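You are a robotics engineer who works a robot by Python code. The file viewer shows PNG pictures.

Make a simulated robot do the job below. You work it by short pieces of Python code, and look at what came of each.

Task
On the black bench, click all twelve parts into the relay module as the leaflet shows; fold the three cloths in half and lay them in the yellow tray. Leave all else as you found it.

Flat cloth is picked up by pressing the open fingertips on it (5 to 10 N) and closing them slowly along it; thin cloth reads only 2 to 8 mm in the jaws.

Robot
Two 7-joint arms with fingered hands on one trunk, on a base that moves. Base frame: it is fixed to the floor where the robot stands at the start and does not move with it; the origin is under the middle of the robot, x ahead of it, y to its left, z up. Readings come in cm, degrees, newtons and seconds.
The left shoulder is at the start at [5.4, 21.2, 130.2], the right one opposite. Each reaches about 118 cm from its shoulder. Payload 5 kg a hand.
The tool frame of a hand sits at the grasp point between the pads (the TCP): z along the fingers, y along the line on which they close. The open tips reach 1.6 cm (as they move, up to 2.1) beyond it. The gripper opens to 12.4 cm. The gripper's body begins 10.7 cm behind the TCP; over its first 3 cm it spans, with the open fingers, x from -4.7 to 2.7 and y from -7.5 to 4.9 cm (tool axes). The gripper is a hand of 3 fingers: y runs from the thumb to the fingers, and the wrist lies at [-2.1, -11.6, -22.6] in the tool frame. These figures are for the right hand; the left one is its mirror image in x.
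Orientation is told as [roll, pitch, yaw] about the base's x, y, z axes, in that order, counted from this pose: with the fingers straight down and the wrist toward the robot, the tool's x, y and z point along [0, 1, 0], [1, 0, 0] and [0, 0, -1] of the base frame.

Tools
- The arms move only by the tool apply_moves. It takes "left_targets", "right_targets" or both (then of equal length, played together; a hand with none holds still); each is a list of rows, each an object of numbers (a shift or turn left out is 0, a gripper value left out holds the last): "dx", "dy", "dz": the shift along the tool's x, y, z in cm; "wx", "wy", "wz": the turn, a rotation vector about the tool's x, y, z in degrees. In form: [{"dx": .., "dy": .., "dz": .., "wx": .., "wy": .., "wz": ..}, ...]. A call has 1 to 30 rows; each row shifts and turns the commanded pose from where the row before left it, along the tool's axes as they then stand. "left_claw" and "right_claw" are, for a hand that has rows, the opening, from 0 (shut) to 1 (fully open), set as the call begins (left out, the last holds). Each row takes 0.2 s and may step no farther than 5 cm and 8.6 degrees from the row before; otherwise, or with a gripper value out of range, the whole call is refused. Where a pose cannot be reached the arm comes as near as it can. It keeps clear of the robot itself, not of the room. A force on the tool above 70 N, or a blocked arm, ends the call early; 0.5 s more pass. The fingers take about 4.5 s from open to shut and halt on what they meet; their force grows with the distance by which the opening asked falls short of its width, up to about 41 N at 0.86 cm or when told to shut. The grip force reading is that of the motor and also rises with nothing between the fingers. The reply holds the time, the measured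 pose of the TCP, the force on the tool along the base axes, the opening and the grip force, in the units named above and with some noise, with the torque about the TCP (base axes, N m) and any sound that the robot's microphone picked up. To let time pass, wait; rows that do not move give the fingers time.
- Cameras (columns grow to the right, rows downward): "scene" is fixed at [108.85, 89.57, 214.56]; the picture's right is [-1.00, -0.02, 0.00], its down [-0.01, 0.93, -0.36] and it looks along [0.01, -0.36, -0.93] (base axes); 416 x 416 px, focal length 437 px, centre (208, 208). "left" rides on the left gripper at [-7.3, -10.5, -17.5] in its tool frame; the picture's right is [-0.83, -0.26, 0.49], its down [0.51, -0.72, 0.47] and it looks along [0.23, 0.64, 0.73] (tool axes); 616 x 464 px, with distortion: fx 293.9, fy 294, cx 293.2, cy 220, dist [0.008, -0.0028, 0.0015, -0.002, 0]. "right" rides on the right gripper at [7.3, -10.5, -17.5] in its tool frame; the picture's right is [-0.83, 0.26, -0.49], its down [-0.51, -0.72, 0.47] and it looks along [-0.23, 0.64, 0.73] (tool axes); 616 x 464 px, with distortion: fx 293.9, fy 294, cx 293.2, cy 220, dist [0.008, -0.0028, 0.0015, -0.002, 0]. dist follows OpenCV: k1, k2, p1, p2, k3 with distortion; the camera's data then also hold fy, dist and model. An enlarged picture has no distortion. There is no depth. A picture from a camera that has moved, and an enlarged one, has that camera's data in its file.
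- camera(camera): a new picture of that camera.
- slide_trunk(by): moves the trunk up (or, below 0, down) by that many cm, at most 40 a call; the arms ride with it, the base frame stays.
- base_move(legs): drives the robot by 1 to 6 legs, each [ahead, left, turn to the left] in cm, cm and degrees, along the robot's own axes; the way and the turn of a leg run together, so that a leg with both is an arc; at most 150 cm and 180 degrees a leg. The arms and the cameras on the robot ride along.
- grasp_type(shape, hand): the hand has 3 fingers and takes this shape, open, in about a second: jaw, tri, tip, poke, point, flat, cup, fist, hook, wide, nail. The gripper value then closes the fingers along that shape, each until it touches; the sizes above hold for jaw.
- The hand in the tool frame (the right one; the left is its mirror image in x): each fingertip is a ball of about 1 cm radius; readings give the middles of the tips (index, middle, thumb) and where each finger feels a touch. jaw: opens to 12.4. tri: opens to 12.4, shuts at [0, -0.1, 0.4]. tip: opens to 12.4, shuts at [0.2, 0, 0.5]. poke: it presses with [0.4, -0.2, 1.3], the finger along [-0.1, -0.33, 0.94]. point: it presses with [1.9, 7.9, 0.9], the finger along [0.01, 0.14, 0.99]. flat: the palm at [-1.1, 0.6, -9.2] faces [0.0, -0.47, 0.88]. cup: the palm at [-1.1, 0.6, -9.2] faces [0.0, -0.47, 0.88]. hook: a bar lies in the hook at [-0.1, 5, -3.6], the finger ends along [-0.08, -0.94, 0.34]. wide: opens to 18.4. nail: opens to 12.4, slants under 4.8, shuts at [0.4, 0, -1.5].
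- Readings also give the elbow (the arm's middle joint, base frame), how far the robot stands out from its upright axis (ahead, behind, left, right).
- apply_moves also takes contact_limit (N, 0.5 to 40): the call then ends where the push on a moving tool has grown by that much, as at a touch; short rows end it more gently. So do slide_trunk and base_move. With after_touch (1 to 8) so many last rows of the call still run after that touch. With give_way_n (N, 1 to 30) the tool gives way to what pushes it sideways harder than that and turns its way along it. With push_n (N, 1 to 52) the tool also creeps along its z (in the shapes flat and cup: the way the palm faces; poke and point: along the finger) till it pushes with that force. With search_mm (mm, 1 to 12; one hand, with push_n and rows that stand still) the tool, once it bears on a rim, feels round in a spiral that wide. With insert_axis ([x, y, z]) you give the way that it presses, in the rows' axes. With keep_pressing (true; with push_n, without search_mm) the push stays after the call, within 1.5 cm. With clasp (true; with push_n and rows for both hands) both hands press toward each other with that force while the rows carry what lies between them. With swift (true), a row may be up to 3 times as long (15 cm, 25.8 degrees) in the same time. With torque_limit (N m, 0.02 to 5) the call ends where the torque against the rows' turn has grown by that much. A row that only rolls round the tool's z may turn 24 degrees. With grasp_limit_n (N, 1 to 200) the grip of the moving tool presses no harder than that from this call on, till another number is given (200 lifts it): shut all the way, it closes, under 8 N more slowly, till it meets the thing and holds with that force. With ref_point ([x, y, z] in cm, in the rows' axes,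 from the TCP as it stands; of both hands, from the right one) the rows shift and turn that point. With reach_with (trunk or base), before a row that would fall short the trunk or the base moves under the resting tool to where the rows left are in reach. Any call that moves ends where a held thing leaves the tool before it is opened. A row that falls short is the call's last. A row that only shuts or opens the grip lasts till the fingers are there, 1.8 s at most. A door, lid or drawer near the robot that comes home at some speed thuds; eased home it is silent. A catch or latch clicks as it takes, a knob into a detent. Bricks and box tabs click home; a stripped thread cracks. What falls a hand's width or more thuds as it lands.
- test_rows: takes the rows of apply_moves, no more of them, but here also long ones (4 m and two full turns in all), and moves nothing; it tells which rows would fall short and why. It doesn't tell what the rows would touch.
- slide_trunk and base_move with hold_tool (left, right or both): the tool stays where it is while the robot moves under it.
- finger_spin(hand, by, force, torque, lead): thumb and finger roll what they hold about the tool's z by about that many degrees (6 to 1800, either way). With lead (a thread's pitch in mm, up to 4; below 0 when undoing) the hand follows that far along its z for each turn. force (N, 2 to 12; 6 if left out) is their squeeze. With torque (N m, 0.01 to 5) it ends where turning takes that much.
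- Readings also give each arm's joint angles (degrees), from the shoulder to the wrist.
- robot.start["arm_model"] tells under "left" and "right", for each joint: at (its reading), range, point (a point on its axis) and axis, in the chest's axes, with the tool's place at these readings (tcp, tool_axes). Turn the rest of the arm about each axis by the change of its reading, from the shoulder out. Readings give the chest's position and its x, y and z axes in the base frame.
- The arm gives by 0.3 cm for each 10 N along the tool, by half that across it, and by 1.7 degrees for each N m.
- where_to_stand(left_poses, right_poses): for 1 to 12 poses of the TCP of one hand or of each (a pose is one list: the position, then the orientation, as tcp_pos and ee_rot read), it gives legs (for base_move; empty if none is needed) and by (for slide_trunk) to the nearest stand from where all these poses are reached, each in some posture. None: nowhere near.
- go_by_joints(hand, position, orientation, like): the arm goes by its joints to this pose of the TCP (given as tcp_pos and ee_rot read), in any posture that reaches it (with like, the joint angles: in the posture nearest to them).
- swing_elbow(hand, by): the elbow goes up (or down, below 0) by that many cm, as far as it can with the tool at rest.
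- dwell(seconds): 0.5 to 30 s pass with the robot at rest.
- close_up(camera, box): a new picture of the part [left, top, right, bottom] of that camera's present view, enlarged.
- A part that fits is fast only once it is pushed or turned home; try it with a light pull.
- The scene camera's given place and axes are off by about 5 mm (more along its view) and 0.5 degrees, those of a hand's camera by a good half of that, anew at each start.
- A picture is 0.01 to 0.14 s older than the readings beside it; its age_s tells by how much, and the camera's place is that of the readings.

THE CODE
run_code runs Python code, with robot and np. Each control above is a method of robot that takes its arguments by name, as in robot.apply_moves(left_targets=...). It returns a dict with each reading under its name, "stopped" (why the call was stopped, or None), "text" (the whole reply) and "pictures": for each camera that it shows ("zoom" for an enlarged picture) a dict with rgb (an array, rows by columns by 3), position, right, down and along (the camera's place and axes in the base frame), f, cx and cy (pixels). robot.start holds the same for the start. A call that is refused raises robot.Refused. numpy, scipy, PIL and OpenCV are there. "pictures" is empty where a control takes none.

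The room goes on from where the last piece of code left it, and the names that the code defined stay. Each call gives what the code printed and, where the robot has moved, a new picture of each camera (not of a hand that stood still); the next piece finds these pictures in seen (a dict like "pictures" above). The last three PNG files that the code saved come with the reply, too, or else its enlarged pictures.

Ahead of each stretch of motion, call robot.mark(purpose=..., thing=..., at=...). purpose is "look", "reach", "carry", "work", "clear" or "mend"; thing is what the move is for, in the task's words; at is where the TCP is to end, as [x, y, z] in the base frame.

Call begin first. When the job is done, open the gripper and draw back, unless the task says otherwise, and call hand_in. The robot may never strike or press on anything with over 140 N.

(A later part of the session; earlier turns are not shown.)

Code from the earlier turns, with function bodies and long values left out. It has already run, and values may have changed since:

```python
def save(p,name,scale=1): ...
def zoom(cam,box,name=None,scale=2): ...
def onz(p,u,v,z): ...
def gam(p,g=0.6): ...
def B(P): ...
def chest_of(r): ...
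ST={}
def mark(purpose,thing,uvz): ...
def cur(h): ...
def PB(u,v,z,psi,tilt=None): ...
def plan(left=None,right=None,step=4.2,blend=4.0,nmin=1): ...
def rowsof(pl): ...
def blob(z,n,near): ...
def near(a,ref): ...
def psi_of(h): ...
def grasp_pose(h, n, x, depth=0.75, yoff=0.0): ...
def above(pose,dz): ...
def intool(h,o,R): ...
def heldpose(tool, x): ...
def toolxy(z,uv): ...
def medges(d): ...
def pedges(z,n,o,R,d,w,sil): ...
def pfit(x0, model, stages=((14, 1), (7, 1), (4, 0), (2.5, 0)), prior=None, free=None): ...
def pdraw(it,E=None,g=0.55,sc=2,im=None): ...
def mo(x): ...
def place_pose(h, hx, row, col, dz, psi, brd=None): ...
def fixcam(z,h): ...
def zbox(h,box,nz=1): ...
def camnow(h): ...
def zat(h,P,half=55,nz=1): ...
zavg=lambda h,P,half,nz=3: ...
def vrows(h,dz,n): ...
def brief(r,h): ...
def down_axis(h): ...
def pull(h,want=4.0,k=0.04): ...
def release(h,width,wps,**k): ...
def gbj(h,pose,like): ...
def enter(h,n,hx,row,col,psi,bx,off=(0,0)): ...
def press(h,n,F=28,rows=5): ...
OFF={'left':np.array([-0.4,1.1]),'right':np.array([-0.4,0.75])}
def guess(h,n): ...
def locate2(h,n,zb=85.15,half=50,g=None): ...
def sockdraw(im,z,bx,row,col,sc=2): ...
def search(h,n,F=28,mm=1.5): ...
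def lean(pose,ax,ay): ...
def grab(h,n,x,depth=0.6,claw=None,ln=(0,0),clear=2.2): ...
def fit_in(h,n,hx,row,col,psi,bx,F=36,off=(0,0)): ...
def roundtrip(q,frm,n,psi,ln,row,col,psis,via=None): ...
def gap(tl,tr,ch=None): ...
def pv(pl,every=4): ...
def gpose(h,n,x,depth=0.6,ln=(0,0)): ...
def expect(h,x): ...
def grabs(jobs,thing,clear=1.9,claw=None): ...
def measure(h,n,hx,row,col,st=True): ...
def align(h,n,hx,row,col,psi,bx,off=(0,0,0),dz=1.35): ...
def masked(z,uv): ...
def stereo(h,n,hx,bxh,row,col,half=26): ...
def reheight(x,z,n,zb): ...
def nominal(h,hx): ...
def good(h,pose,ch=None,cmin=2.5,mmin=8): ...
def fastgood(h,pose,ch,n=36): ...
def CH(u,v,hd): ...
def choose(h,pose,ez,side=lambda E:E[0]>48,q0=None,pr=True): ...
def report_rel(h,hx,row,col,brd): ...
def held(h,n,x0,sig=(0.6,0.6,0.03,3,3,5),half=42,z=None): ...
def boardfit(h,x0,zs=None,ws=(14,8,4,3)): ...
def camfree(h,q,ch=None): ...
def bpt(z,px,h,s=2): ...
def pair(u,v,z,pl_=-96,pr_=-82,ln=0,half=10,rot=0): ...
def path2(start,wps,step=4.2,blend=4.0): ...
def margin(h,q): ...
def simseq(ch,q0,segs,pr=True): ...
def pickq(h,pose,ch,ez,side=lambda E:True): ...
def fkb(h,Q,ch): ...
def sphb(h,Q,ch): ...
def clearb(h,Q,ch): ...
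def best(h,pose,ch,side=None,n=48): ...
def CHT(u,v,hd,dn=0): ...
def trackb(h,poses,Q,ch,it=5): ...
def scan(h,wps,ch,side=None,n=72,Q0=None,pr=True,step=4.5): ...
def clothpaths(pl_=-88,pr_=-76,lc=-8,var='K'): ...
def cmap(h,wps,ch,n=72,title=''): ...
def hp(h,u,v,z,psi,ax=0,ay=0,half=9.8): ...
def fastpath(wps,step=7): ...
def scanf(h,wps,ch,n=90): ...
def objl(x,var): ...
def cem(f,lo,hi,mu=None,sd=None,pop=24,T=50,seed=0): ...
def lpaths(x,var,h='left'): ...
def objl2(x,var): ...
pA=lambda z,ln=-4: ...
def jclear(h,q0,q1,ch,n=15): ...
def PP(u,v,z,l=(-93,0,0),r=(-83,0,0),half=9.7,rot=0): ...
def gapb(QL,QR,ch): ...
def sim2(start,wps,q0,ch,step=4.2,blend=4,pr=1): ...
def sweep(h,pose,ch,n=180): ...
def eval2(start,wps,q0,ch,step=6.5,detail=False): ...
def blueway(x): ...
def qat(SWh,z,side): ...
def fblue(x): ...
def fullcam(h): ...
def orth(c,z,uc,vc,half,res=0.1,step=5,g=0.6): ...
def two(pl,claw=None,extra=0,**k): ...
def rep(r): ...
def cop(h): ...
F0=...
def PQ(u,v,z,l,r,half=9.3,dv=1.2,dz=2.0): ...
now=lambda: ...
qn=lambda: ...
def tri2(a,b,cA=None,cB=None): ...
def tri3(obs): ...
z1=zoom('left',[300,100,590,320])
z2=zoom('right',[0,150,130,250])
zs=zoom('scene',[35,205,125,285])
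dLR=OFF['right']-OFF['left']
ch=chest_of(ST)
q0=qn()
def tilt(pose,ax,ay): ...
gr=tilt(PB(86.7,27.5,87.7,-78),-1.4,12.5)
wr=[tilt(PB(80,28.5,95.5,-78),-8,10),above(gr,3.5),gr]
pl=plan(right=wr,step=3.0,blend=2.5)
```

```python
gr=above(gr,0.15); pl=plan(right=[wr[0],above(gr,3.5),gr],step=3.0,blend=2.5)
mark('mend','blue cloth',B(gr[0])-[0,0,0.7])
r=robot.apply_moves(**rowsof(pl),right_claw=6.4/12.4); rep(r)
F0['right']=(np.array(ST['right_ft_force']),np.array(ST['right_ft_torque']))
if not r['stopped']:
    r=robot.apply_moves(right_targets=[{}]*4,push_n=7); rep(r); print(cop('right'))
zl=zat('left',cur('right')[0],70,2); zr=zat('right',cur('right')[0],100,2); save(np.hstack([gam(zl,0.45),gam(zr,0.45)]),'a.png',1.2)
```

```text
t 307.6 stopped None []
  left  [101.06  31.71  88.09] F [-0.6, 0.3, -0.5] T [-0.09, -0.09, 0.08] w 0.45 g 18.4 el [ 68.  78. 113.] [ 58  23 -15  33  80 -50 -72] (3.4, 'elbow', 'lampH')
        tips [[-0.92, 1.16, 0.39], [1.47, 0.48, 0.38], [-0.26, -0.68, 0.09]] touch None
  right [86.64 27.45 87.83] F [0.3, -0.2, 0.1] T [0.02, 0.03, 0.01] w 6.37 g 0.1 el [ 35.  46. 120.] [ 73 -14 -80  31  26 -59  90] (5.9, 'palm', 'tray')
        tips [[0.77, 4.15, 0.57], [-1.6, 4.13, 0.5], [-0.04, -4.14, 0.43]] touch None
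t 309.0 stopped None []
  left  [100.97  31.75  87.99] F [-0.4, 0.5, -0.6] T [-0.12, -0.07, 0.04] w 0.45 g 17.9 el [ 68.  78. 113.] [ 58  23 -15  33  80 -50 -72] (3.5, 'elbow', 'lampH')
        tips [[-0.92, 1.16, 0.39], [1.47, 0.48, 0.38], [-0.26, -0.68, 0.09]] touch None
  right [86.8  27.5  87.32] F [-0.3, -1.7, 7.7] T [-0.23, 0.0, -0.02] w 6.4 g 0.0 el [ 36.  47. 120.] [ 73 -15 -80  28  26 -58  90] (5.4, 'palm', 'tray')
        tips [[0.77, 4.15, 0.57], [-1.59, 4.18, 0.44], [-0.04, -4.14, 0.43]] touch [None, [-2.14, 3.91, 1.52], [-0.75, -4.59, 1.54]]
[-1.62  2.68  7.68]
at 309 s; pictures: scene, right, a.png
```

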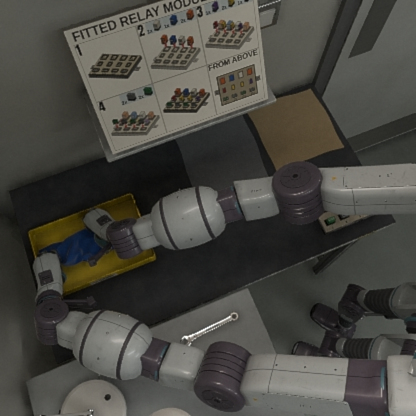

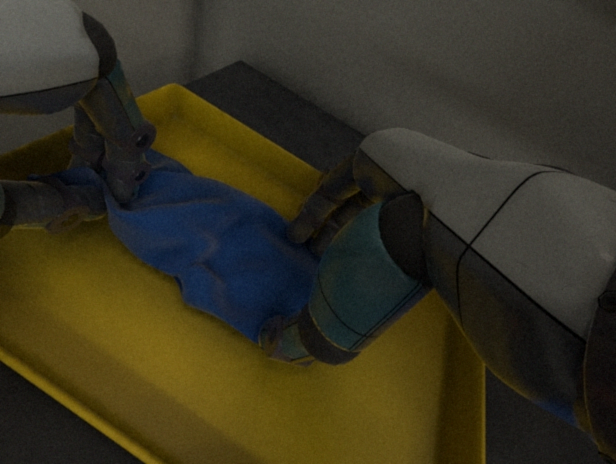

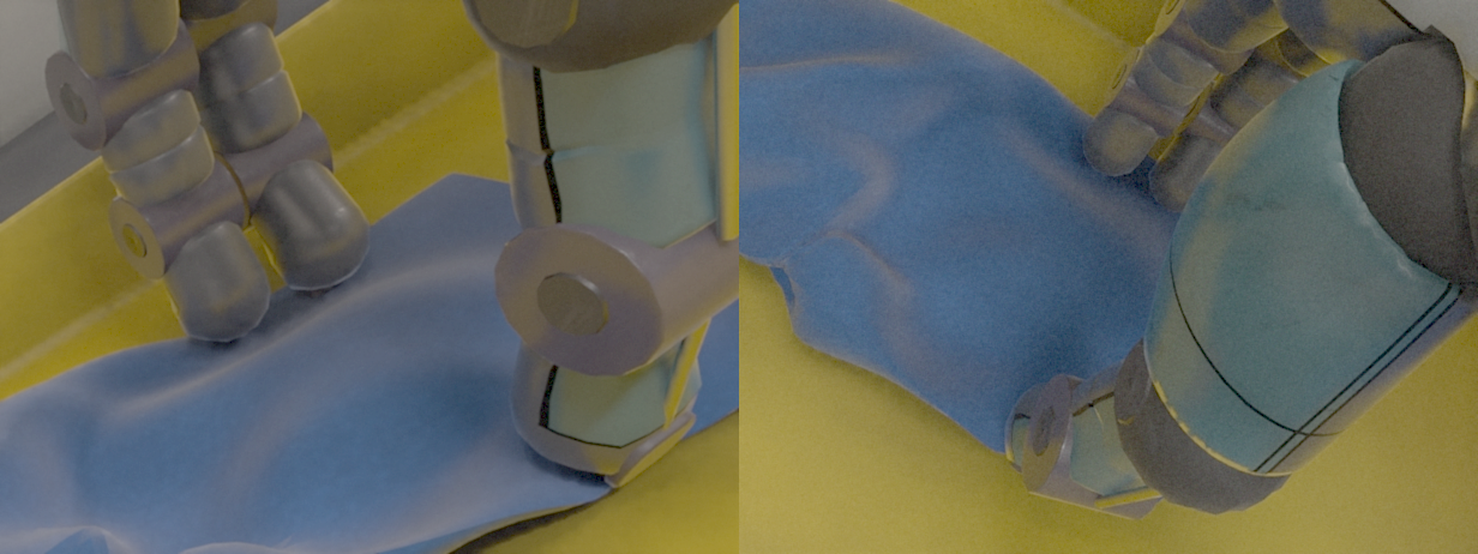

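```python
r=robot.apply_moves(right_targets=[{'wx':-0.5}]+[{}]*5,push_n=8,right_claw=1.8/12.4); rep(r); print(cop('right'))
zl=zat('left',cur('right')[0],70,2); zr=zat('right',cur('right')[0],100,2); save(np.hstack([gam(zl,0.45),gam(zr,0.45)]),'a.png',1.2)
zs=zoom('scene',[35,205,125,285]); save(gam(zs,0.6),'c.png',2)
```

```text
t 310.8 stopped None []
  left  [101.05  31.7   88.13] F [-0.5, 0.5, -0.5] T [-0.12, -0.08, 0.06] w 0.45 g 17.8 el [ 68.  78. 113.] [ 58  23 -15  33  80 -50 -72] (3.4, 'elbow', 'lampH')
        tips [[-0.92, 1.16, 0.39], [1.47, 0.48, 0.38], [-0.26, -0.68, 0.09]] touch None
  right [86.9  27.52 87.12] F [0.0, -0.8, 3.3] T [-0.06, -0.01, 0.02] w 1.63 g 9.1 el [ 36.  47. 120.] [ 73 -15 -81  28  25 -58  91] (5.3, 'palm', 'tray')
        tips [[0.75, 1.28, 0.27], [-1.54, 1.3, 0.18], [0.12, -0.89, 0.0]] touch None
[-0.43  2.39  3.24]
at 311 s; pictures: scene, right, a.png, c.png
```

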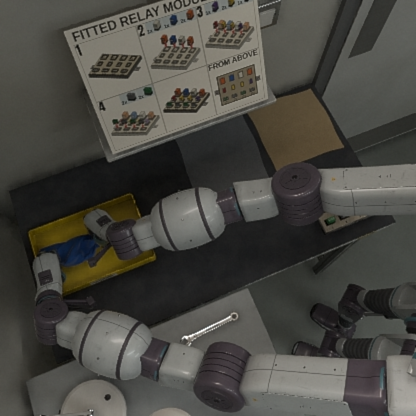

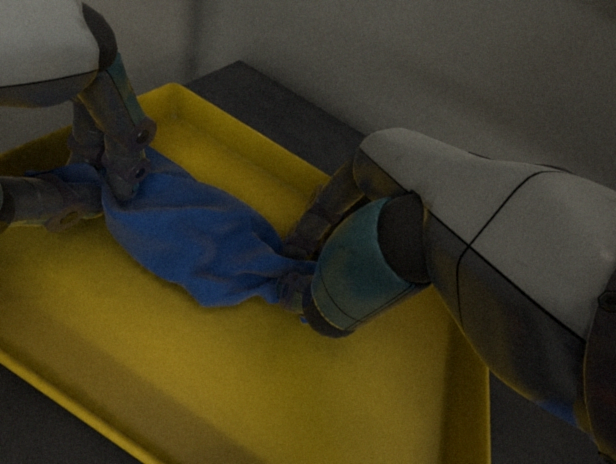

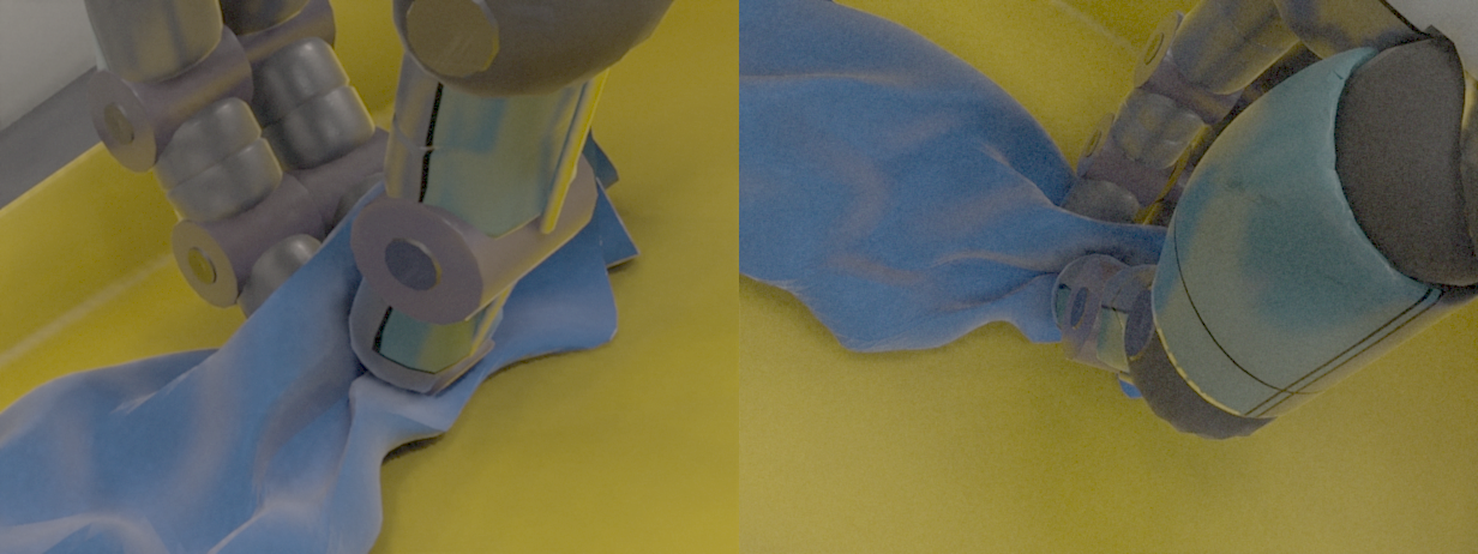

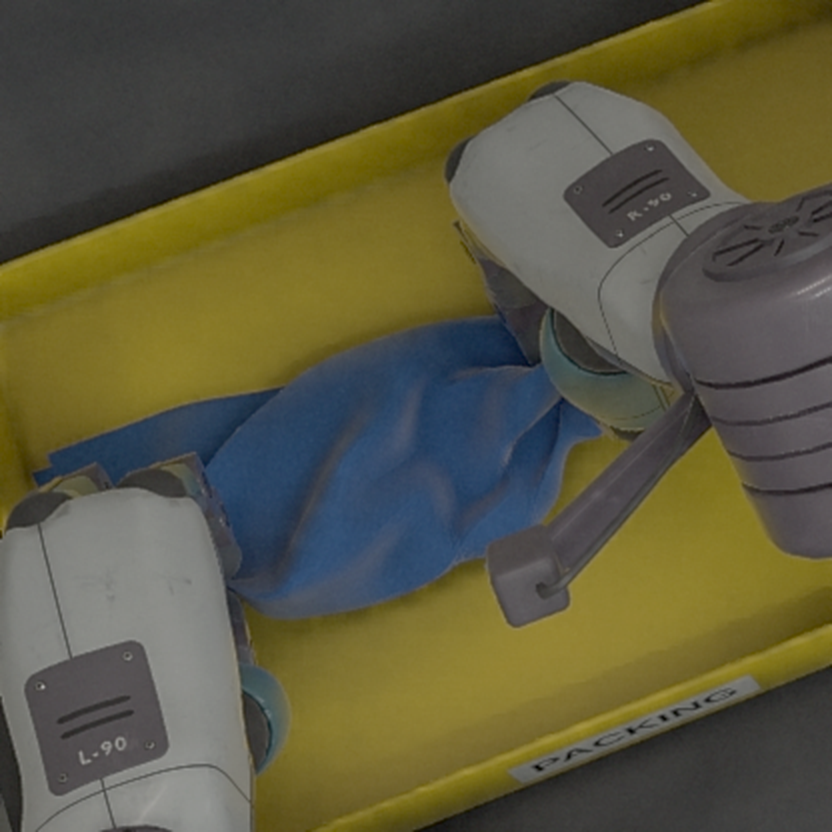

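```python
r=robot.apply_moves(right_targets=[{}],right_claw=0,grasp_limit_n=18); rep(r)
wa={'left':lean(PB(100.5,30,92,-87),-25,3),'right':tilt(PB(85,27.5,93,-78),-8,11)}
wb={'left':lean(PB(99.8,27,96.5,-86),-28,4),'right':tilt(PB(82.3,26.5,100,-79),-22,9)}
sim2(now(),[wa,wb],qn(),ch,step=1.8,blend=2)
pl=path2(now(),[wa,wb],1.8,2); print(robot.test_rows(**rowsof(pl))['text'].split('\n')[0])
mark('mend','blue cloth',B(wb['right'][0]))
r=two(pl)
zs=zoom('scene',[30,185,140,285]); save(gam(zs),'c.png',2)
cR=fullcam('right'); cL=fullcam('left'); save(np.hstack([gam(cL,0.5),gam(cR,0.5)]),'a.png',1.3)
```

```text
t 311.5 stopped None []
  left  [101.02  31.71  88.09] F [-0.6, 0.3, -0.4] T [-0.09, -0.09, 0.08] w 0.45 g 18.4 el [ 68.  78. 113.] [ 58  23 -15  33  80 -50 -72] (3.4, 'elbow', 'lampH')
        tips [[-0.92, 1.16, 0.39], [1.47, 0.48, 0.38], [-0.26, -0.68, 0.09]] touch None
  right [86.9  27.53 87.19] F [0.7, -1.0, 4.6] T [-0.07, -0.01, 0.05] w 1.07 g 17.8 el [ 36.  47. 120.] [ 73 -15 -81  28  25 -58  91] (5.3, 'palm', 'tray')
        tips [[0.83, 1.11, 0.39], [-1.5, 1.09, 0.29], [0.04, -0.9, 0.08]] touch None
  left  clear 5.0 ('elbow', 'lampH') @0/10 marg 32 j4 @0 q4 34..45 end [ 57  23 -15  45  76 -46 -61] [ 67  79 112]
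  right clear 5.8 ('palm', 'tray') @0/10 marg 9 j2 @0 q4 31..60 end [ 78  -4 -88  60  12 -83 104] [ 31  39 122]
  gap (np.float64(4.6), 'cam', 'cam', 9)
every row is in reach
t 314.1 stopped None []
  left  [99.71 26.94 96.42] F [-4.0, -1.0, 0.6] T [-0.06, -0.03, 0.05] w 0.42 g 17.7 el [ 67.  79. 112.] [ 57  23 -15  46  76 -46 -61] (4.4, 'elbow', 'lampH')
        tips [[-0.92, 1.16, 0.39], [1.63, 0.35, 0.36], [-0.26, -0.68, 0.09]] touch None
  right [82.35 26.42 99.72] F [3.5, 0.9, -0.8] T [0.03, -0.01, 0.04] w 0.4 g 17.7 el [ 31.  39. 122.] [ 78  -4 -88  59  12 -82 104] (7.9, 'palm', 'shelf')
        tips [[0.92, 1.0, 0.49], [-1.49, 1.09, 0.37], [0.11, -1.02, 0.3]] touch None
at 315 s; pictures: scene, right, left, c.png, a.png
```

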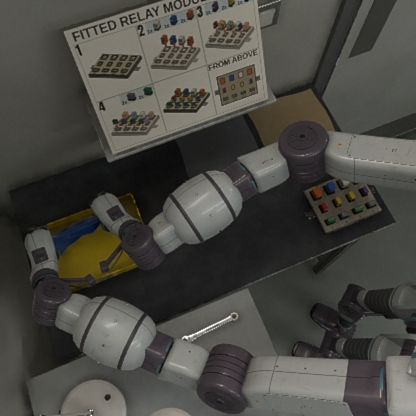

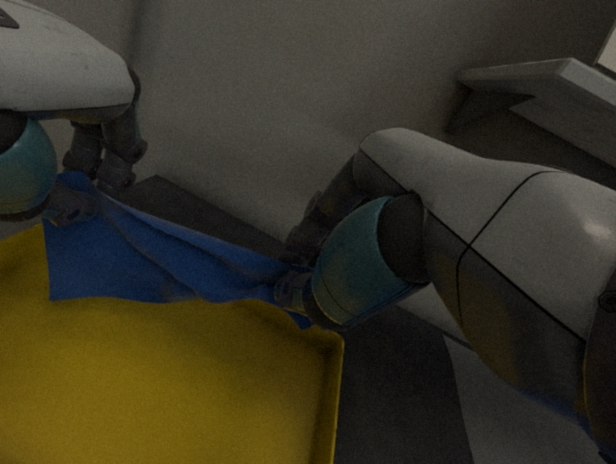

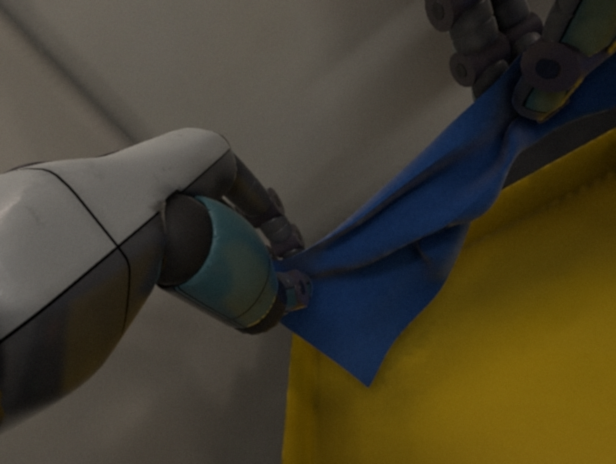

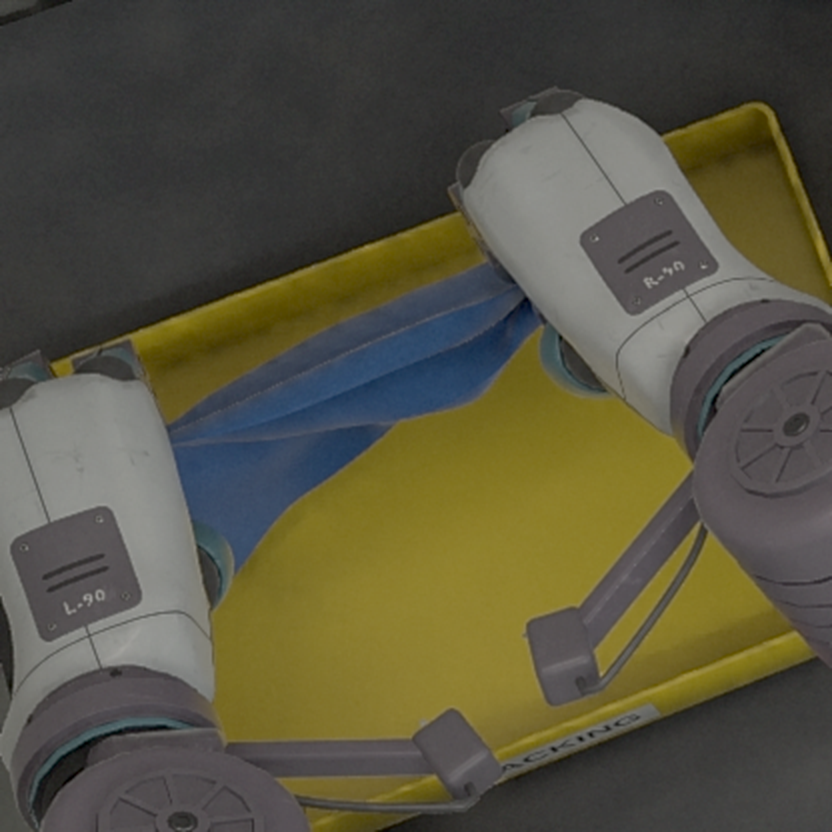

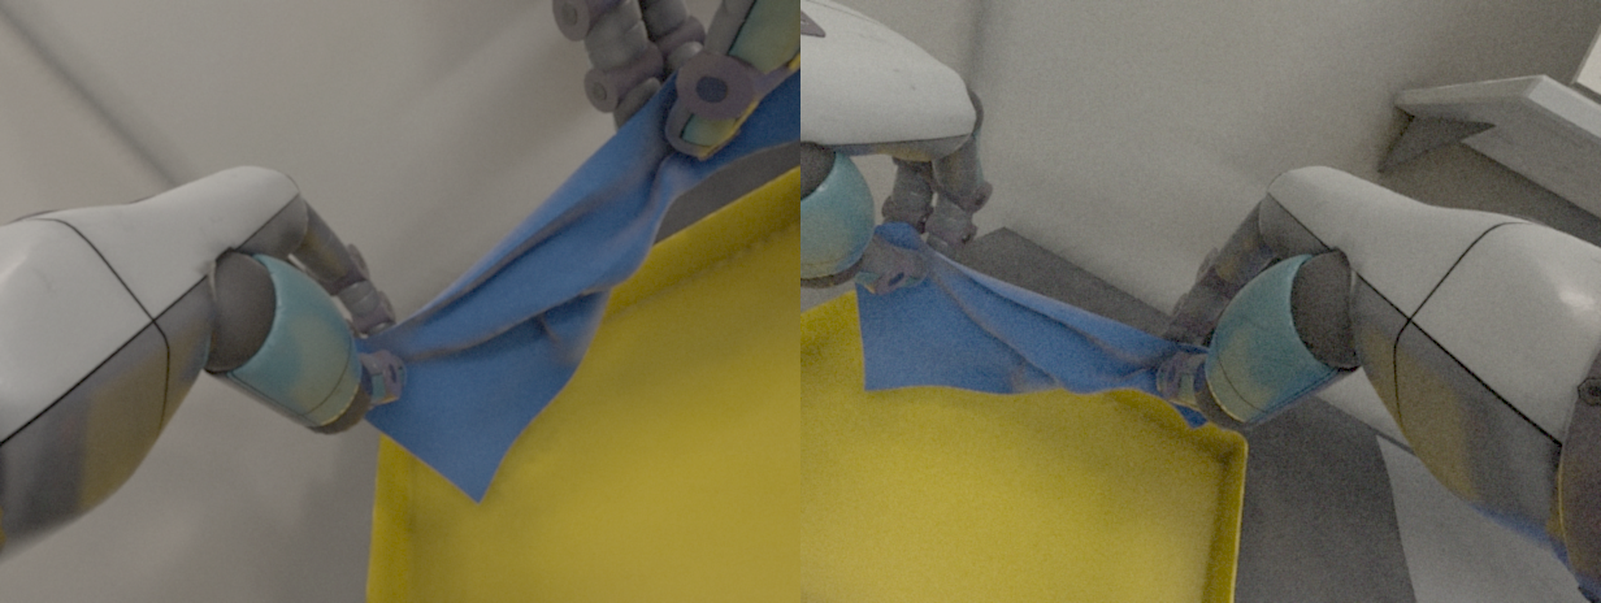

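```python
z1=zoom('left',[380,20,616,300]); save(gam(z1,0.4),'a.png',1.7)
z2=zoom('right',[130,180,350,345]); save(gam(z2,0.4),'b.png',1.6)
ch=chest_of(ST)
wb_=[{'left':lean(PB(98.5,27.5,98,-86),-28,4),'right':tilt(PB(81.3,27.5,100,-79),-24,8)},
     {'left':lean(PB(85,33,98.7,-90),-22,0),'right':tilt(PB(67.8,34,99.5,-77),-22,4)},
     {'left':lean(PB(70.5,38,97.5,-93),0,-2),'right':tilt(PB(53.5,41,96,-78),-3,0)},
     {'left':lean(PB(67.5,42.5,93,-93),0.5,0),'right':tilt(PB(51.3,43,88,-81),0.5,0)}]
sim2(now(),wb_,qn(),ch,step=3.6,blend=3)
```

```text
left  clear 5.7 ('elbow', 'lampH') @0/14 marg 39 j4 @13 q4 49..105 end [ 34  36 -29 105  50 -73  -7] [ 65  96 104]
  right clear 6.1 ('fore', 'shelf') @6/14 marg 7 j6 @10 q4 62..112 end [  63   22  -88  110   23 -105  111] [  9  31 112]
  gap (np.float64(2.0), 'cam', 'cam', 13)
at 315 s; pictures: a.png, b.png
```

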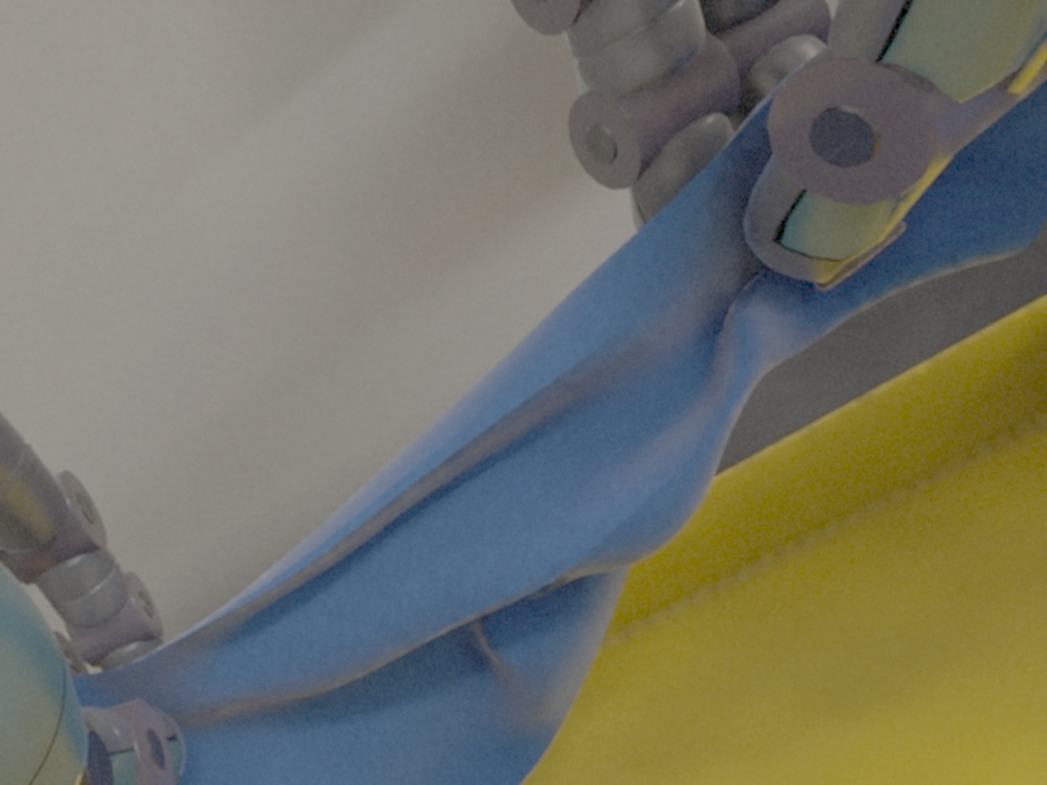

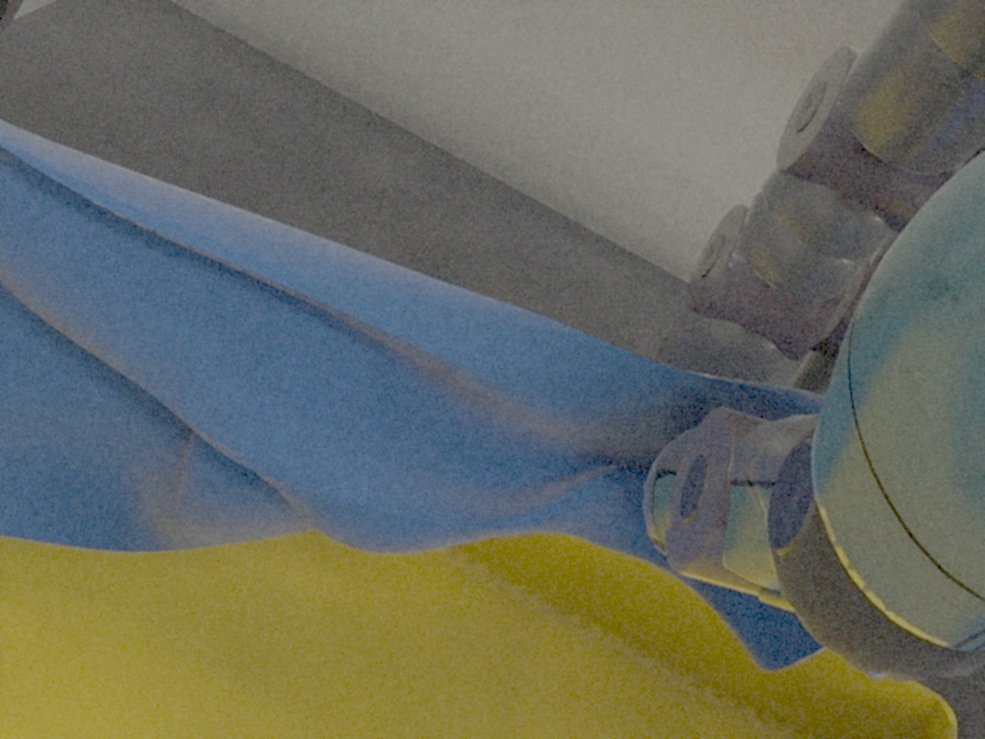

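```python
wb_[-1]['right']=tilt(PB(51.6,43,87.4,-81),0.5,0)
pl=path2(now(),wb_,3.6,3); print(robot.test_rows(**rowsof(pl))['text'].split('\n')[0])
mark('mend','blue cloth',B(wb_[-1]['right'][0]))
r=two(pl)
zs=zoom('scene',[140,190,270,320]); save(gam(zs),'c.png',2)
```

```text
every row is in reach
t 318.0 stopped None []
  left  [67.58 42.5  93.03] F [-2.0, -0.2, -1.3] T [-0.08, -0.09, 0.05] w 0.38 g 17.8 el [ 65.  96. 104.] [ 34  36 -29 105  50 -72  -6] (6.3, 'elbow', 'counter')
        tips [[-0.92, 1.16, 0.39], [1.54, 0.28, 0.35], [-0.29, -0.57, 0.06]] touch None
  right [51.43 42.85 87.61] F [1.9, 0.5, 1.3] T [-0.01, -0.08, 0.0] w 0.34 g 13.3 el [  9.  31. 112.] [  63   22  -88  109   23 -105  111] (10.1, 'palm', 'bench')
        tips [[0.83, 1.09, 0.54], [-1.57, 1.02, 0.38], [0.24, -0.99, 0.3]] touch None
at 318 s; pictures: scene, right, left, c.png
```

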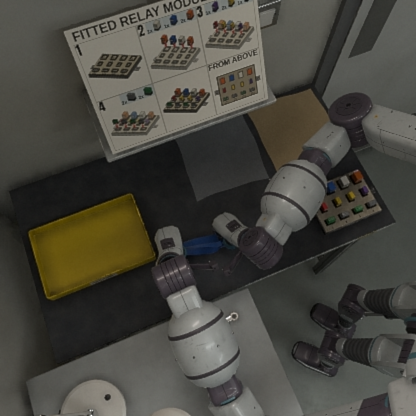

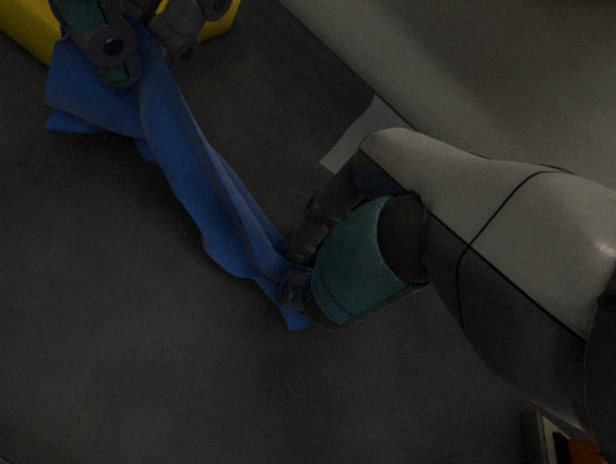

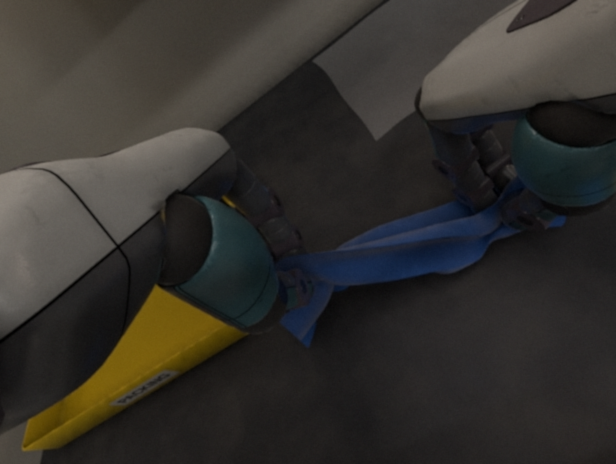

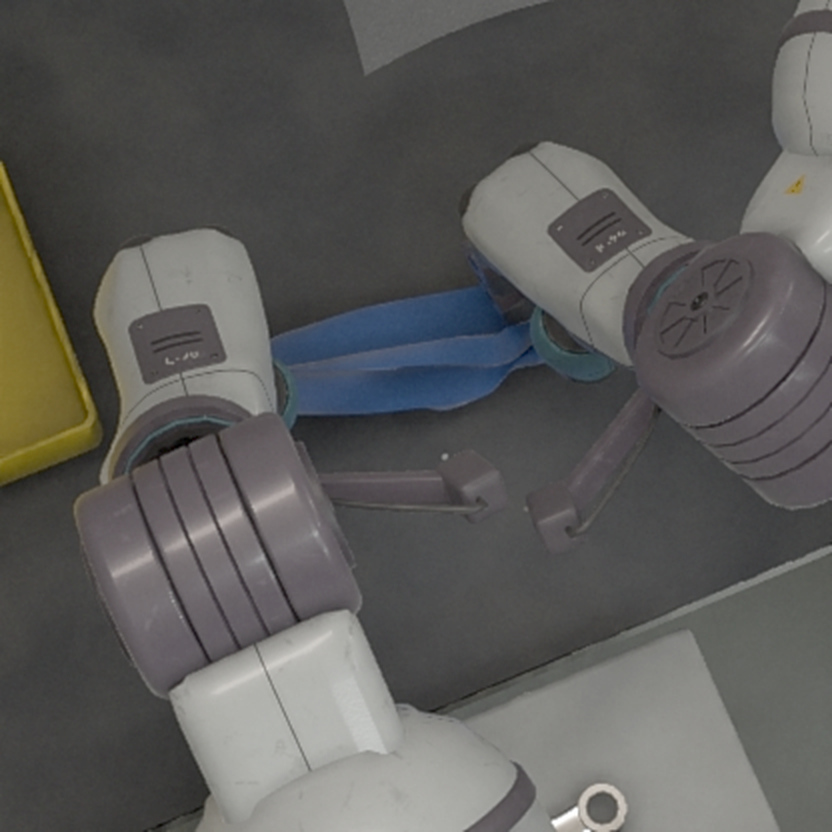

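```python
r=robot.apply_moves(right_targets=[{}]*3,push_n=4); rep(r)
r=robot.apply_moves(right_targets=[{'dy':-0.3}]*12,push_n=4,right_claw=7/12.4); rep(r)
pl=plan(right=[above(cur('right'),4)],step=1.6); r=two(pl)
zs=zoom('scene',[160,210,270,320]); save(gam(zs),'c.png',2)
cR=fullcam('right'); cL=fullcam('left'); save(np.hstack([gam(cL,0.5),gam(cR,0.5)]),'a.png',1.3)
```

```text
t 319.3 stopped None []
  left  [67.53 42.5  92.99] F [-1.8, -0.2, -1.1] T [-0.07, -0.09, 0.04] w 0.38 g 18.1 el [ 65.  96. 104.] [ 34  36 -29 105  50 -72  -6] (6.3, 'elbow', 'counter')
        tips [[-0.92, 1.16, 0.39], [1.54, 0.28, 0.35], [-0.29, -0.57, 0.06]] touch None
  right [51.45 42.85 87.48] F [1.7, 0.3, 1.7] T [-0.02, -0.01, -0.01] w 0.22 g 18.2 el [  9.  31. 112.] [  63   22  -88  109   22 -105  110] (10.0, 'palm', 'bench')
        tips [[0.83, 1.09, 0.54], [-1.58, 1.04, 0.52], [0.24, -0.99, 0.3]] touch None
t 322.4 stopped None []
  left  [67.54 42.51 92.96] F [-0.6, 0.3, -0.7] T [-0.1, -0.07, 0.04] w 0.38 g 17.8 el [ 65.  96. 104.] [ 34  36 -29 105  50 -72  -6] (6.3, 'elbow', 'counter')
        tips [[-0.92, 1.16, 0.39], [1.54, 0.28, 0.35], [-0.29, -0.57, 0.06]] touch None
  right [50.82 46.31 86.55] F [2.3, -2.4, 5.1] T [-0.1, -0.04, 0.06] w 7.15 g 0.1 el [ 10.  33. 110.] [  61   20  -89  111   20 -108  112] (9.0, 'palm', 'bench')
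        tips [[0.89, 4.62, 0.43], [-1.56, 4.71, 0.5], [-0.01, -4.64, 0.38]] touch [None, None, [0.55, -5.27, 1.69]]
t 323.9 stopped None []
  left  [67.56 42.5  93.  ] F [-0.4, 0.4, -0.6] T [-0.11, -0.05, 0.04] w 0.38 g 17.9 el [ 65.  96. 104.] [ 34  36 -29 105  50 -72  -6] (6.3, 'elbow', 'counter')
        tips [[-0.92, 1.16, 0.39], [1.54, 0.28, 0.35], [-0.29, -0.57, 0.06]] touch None
  right [50.77 46.42 90.31] F [0.2, -0.4, -0.6] T [0.02, -0.02, 0.01] w 6.91 g 0.0 el [ 11.  32. 112.] [  63   20  -87  113   23 -111  112] (12.9, 'palm', 'bench')
        tips [[0.86, 4.38, 0.5], [-1.6, 4.37, 0.53], [0.0, -4.55, 0.29]] touch None
at 324 s; pictures: scene, right, c.png, a.png
```

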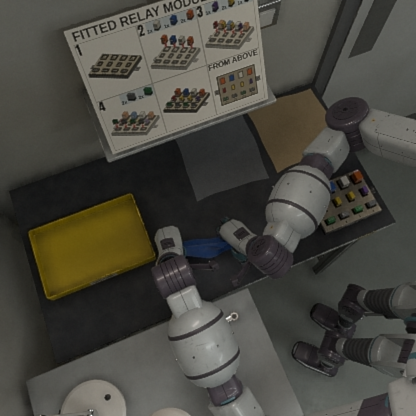

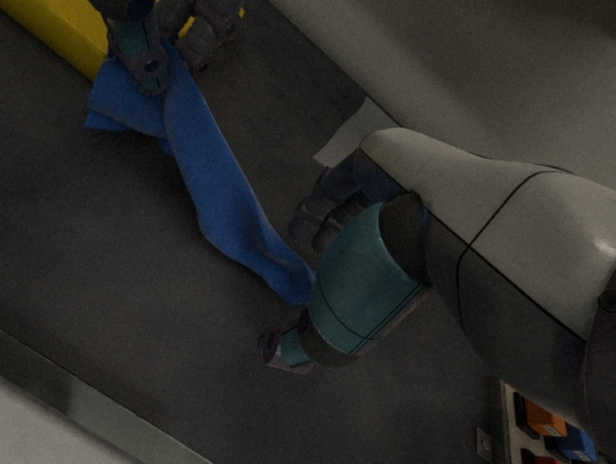

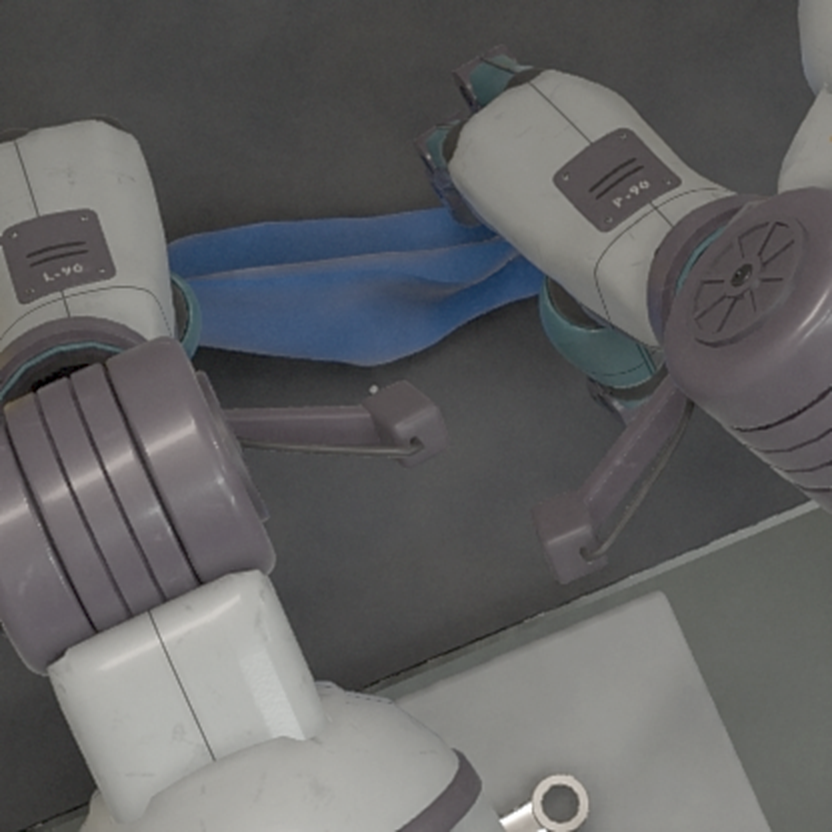

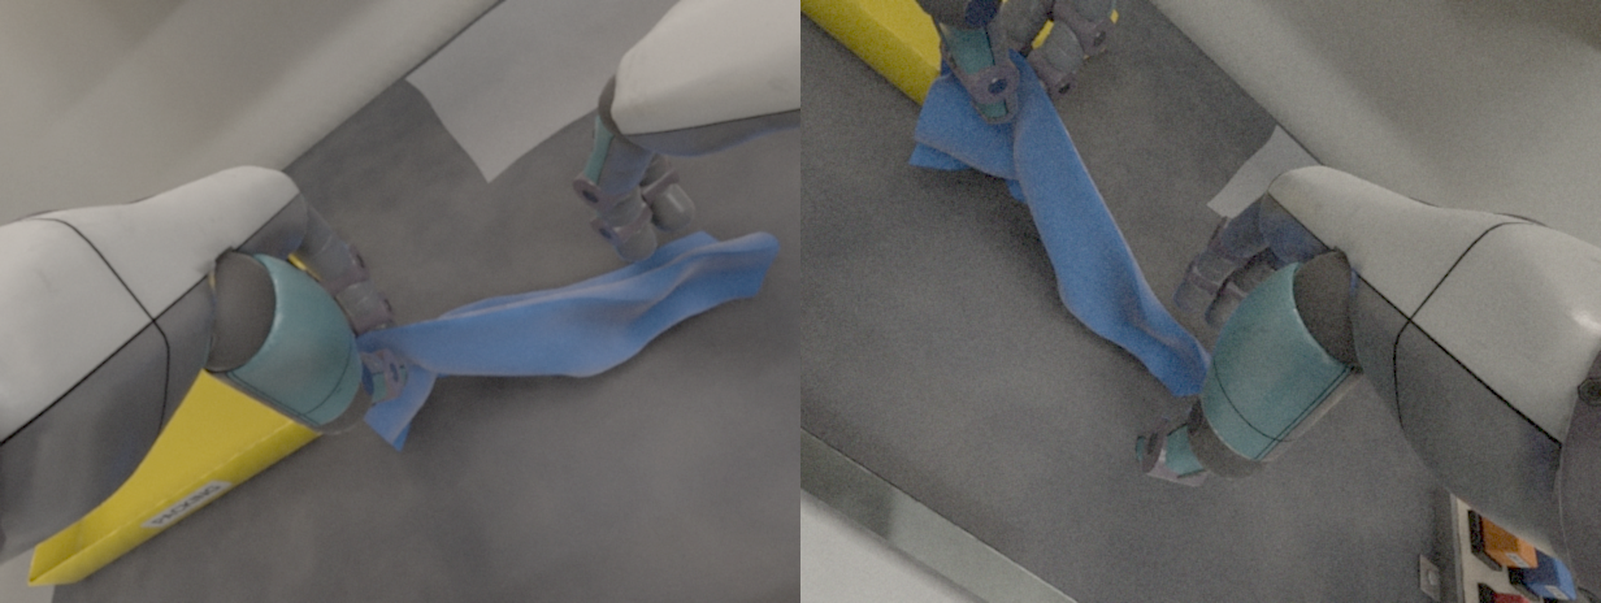

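```python
ch=chest_of(ST)
for (lu,lv,lz,lp,la,ly) in ((63,39,110,-92,-10,25),(63,39,110,-92,-20,25),(66,38,110,-92,-15,30),(62,38,110,-85,-15,20)):
  for (ru,rv,rz,rp,ry) in ((46,40,93,-85,55),):
    wa={'left':tilt(PB(65,41,101,-93),la/2,ly/3),'right':tilt(PB(47,43,92.5,-83),0,ry/2)}
    wb={'left':tilt(PB(lu,lv,lz,lp),la,ly),'right':tilt(PB(ru,rv,rz,rp),0,ry)}
    print(lu,lv,lp,la,ly); sim2(now(),[wa,wb],qn(),ch,step=3)
```

```text
63 39 -92 -10 25
  left  clear 6.7 ('elbow', 'counter') @0/13 marg 20 j4 @12 q4 106..124 end [ 43  34 -35 124  28 -81   0] [ 67  91 106]
  right clear 7.6 ('fore', 'relays') @12/13 marg 5 j6 @0 q4 114..128 end [ 44  48 -82 126 -19 -64 149] [-15  33 110]
  gap (np.float64(2.6), 'cam', 'cam', 0)
63 39 -92 -20 25
  left  clear 6.7 ('elbow', 'counter') @0/13 marg 18 j4 @12 q4 106..126 end [ 36  36 -30 126  28 -68  -4] [ 65  95 104]
  right clear 7.6 ('fore', 'relays') @12/13 marg 5 j6 @0 q4 114..128 end [ 44  48 -82 126 -19 -64 149] [-15  33 110]
  gap (np.float64(2.5), 'cam', 'cam', 0)
66 38 -92 -15 30
  left  clear 6.7 ('elbow', 'counter') @0/13 marg 21 j4 @12 q4 106..123 end [ 40  36 -33 123  25 -72  -5] [ 67  93 106]
  right clear 7.6 ('fore', 'relays') @12/13 marg 5 j6 @0 q4 114..128 end [ 44  48 -82 126 -19 -64 149] [-15  33 110]
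  gap (np.float64(2.5), 'cam', 'cam', 0)
62 38 -85 -15 20
  left  clear 6.7 ('elbow', 'counter') @0/13 marg 20 j4 @12 q4 106..124 end [ 40  32 -33 124  24 -79   6] [ 65  91 104]
  right clear 7.6 ('fore', 'relays') @12/13 marg 5 j6 @0 q4 114..128 end [ 44  48 -82 126 -19 -64 149] [-15  33 110]
  gap (np.float64(2.6), 'cam', 'cam', 0)
at 324 s; pictures: none, as the robot has not moved
```

```python
wa={'left':tilt(PB(64,41,101,-93),-2,8),'right':tilt(PB(46.5,45,93,-83),0,18)}
wb={'left':tilt(PB(63,39,110.5,-92),-5,25),'right':tilt(PB(44,42,94,-85),0,42)}
sim2(now(),[wa,wb],qn(),ch,step=2.4); pl=path2(now(),[wa,wb],2.4,3); print(robot.test_rows(**rowsof(pl))['text'].split('\n')[0])
mark('mend','blue cloth',B(wb['left'][0]))
r=two(pl)
zs=zoom('scene',[140,170,270,300]); save(gam(zs),'c.png',2)
cR=fullcam('right'); cL=fullcam('left'); save(np.hstack([gam(cL,0.5),gam(cR,0.5)]),'a.png',1.3)
```

```text
left  clear 6.7 ('elbow', 'counter') @0/12 marg 22 j4 @11 q4 106..122 end [ 47  33 -37 122  28 -87   1] [ 68  89 108]
  right clear 11.4 ('fore', 'relays') @11/12 marg 5 j6 @0 q4 114..132 end [ 50  46 -84 132  -6 -78 137] [-13  31 112]
  gap (np.float64(2.6), 'cam', 'cam', 0)
every row is in reach
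t 327.4 stopped None []
  left  [ 62.89  38.86 110.48] F [-0.4, 0.4, -0.7] T [-0.09, -0.1, 0.01] w 0.38 g 18.2 el [ 68.  88. 108.] [ 47  33 -38 122  28 -87   1] (6.9, 'fore', 'lampH')
        tips [[-0.92, 1.16, 0.39], [1.54, 0.24, 0.32], [-0.29, -0.57, 0.06]] touch None
  right [43.98 42.08 93.93] F [0.2, -0.1, 0.0] T [0.02, 0.0, 0.01] w 6.91 g 0.0 el [-13.  31. 112.] [ 50  46 -84 132  -6 -78 137] (11.2, 'fore', 'relays')
        tips [[0.86, 4.38, 0.5], [-1.6, 4.37, 0.53], [0.0, -4.55, 0.29]] touch None
at 328 s; pictures: scene, right, left, c.png, a.png
```

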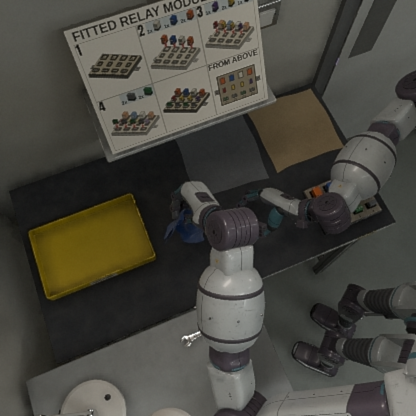

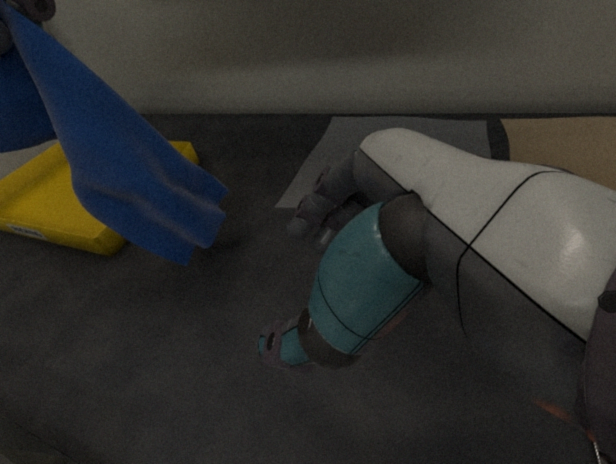

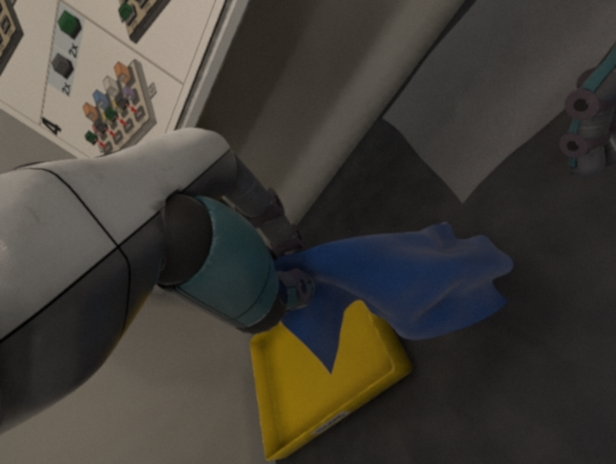

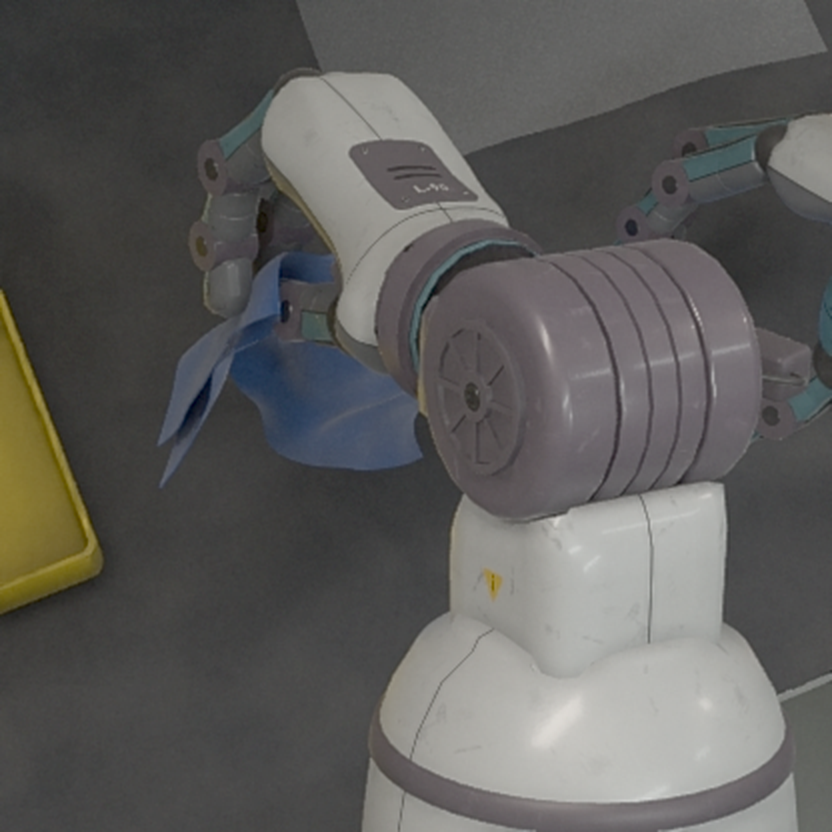

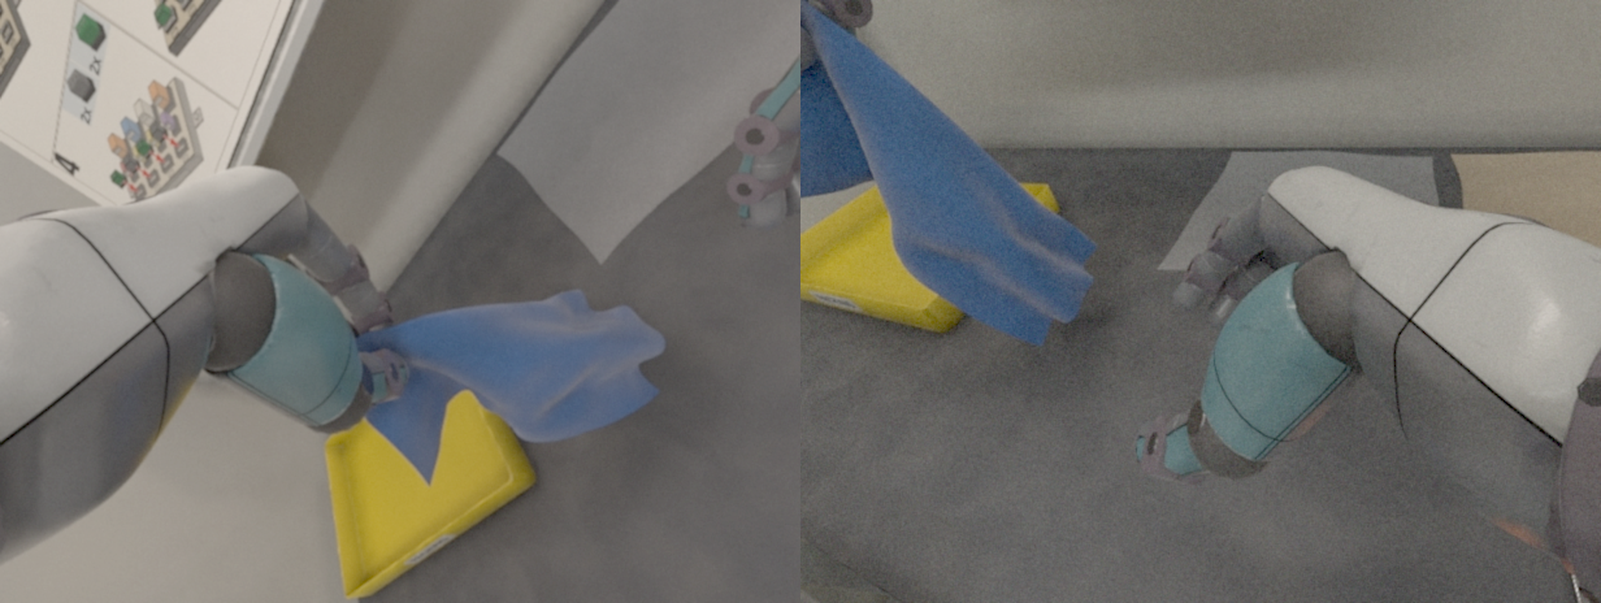

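```python
z1=zoom('left',[330,190,530,350]); save(gam(z1,0.45),'a.png',1.6)
z2=zoom('right',[40,100,260,275]); save(gam(z2,0.4),'b.png',1.6)
zs=zoom('scene',[160,200,215,255]); save(gam(zs,0.5),'c.png',2)
print('back corner',tri2((444,223),(229,192)),'fold',tri2((513,265),(226,215)),'front corner',tri2((505,302),(186,265)),'bulge',tri2((410,338),(75,190)))
```

```text
back corner (array([56.4, 32.1, 92. ]), np.float64(0.47)) fold (array([53.3, 39.1, 94.3]), np.float64(3.77)) front corner (array([57.7, 40.9, 89.4]), np.float64(0.68)) bulge (array([62.5, 42.2, 99.9]), np.float64(1.21))
at 329 s; pictures: a.png, b.png, c.png
```

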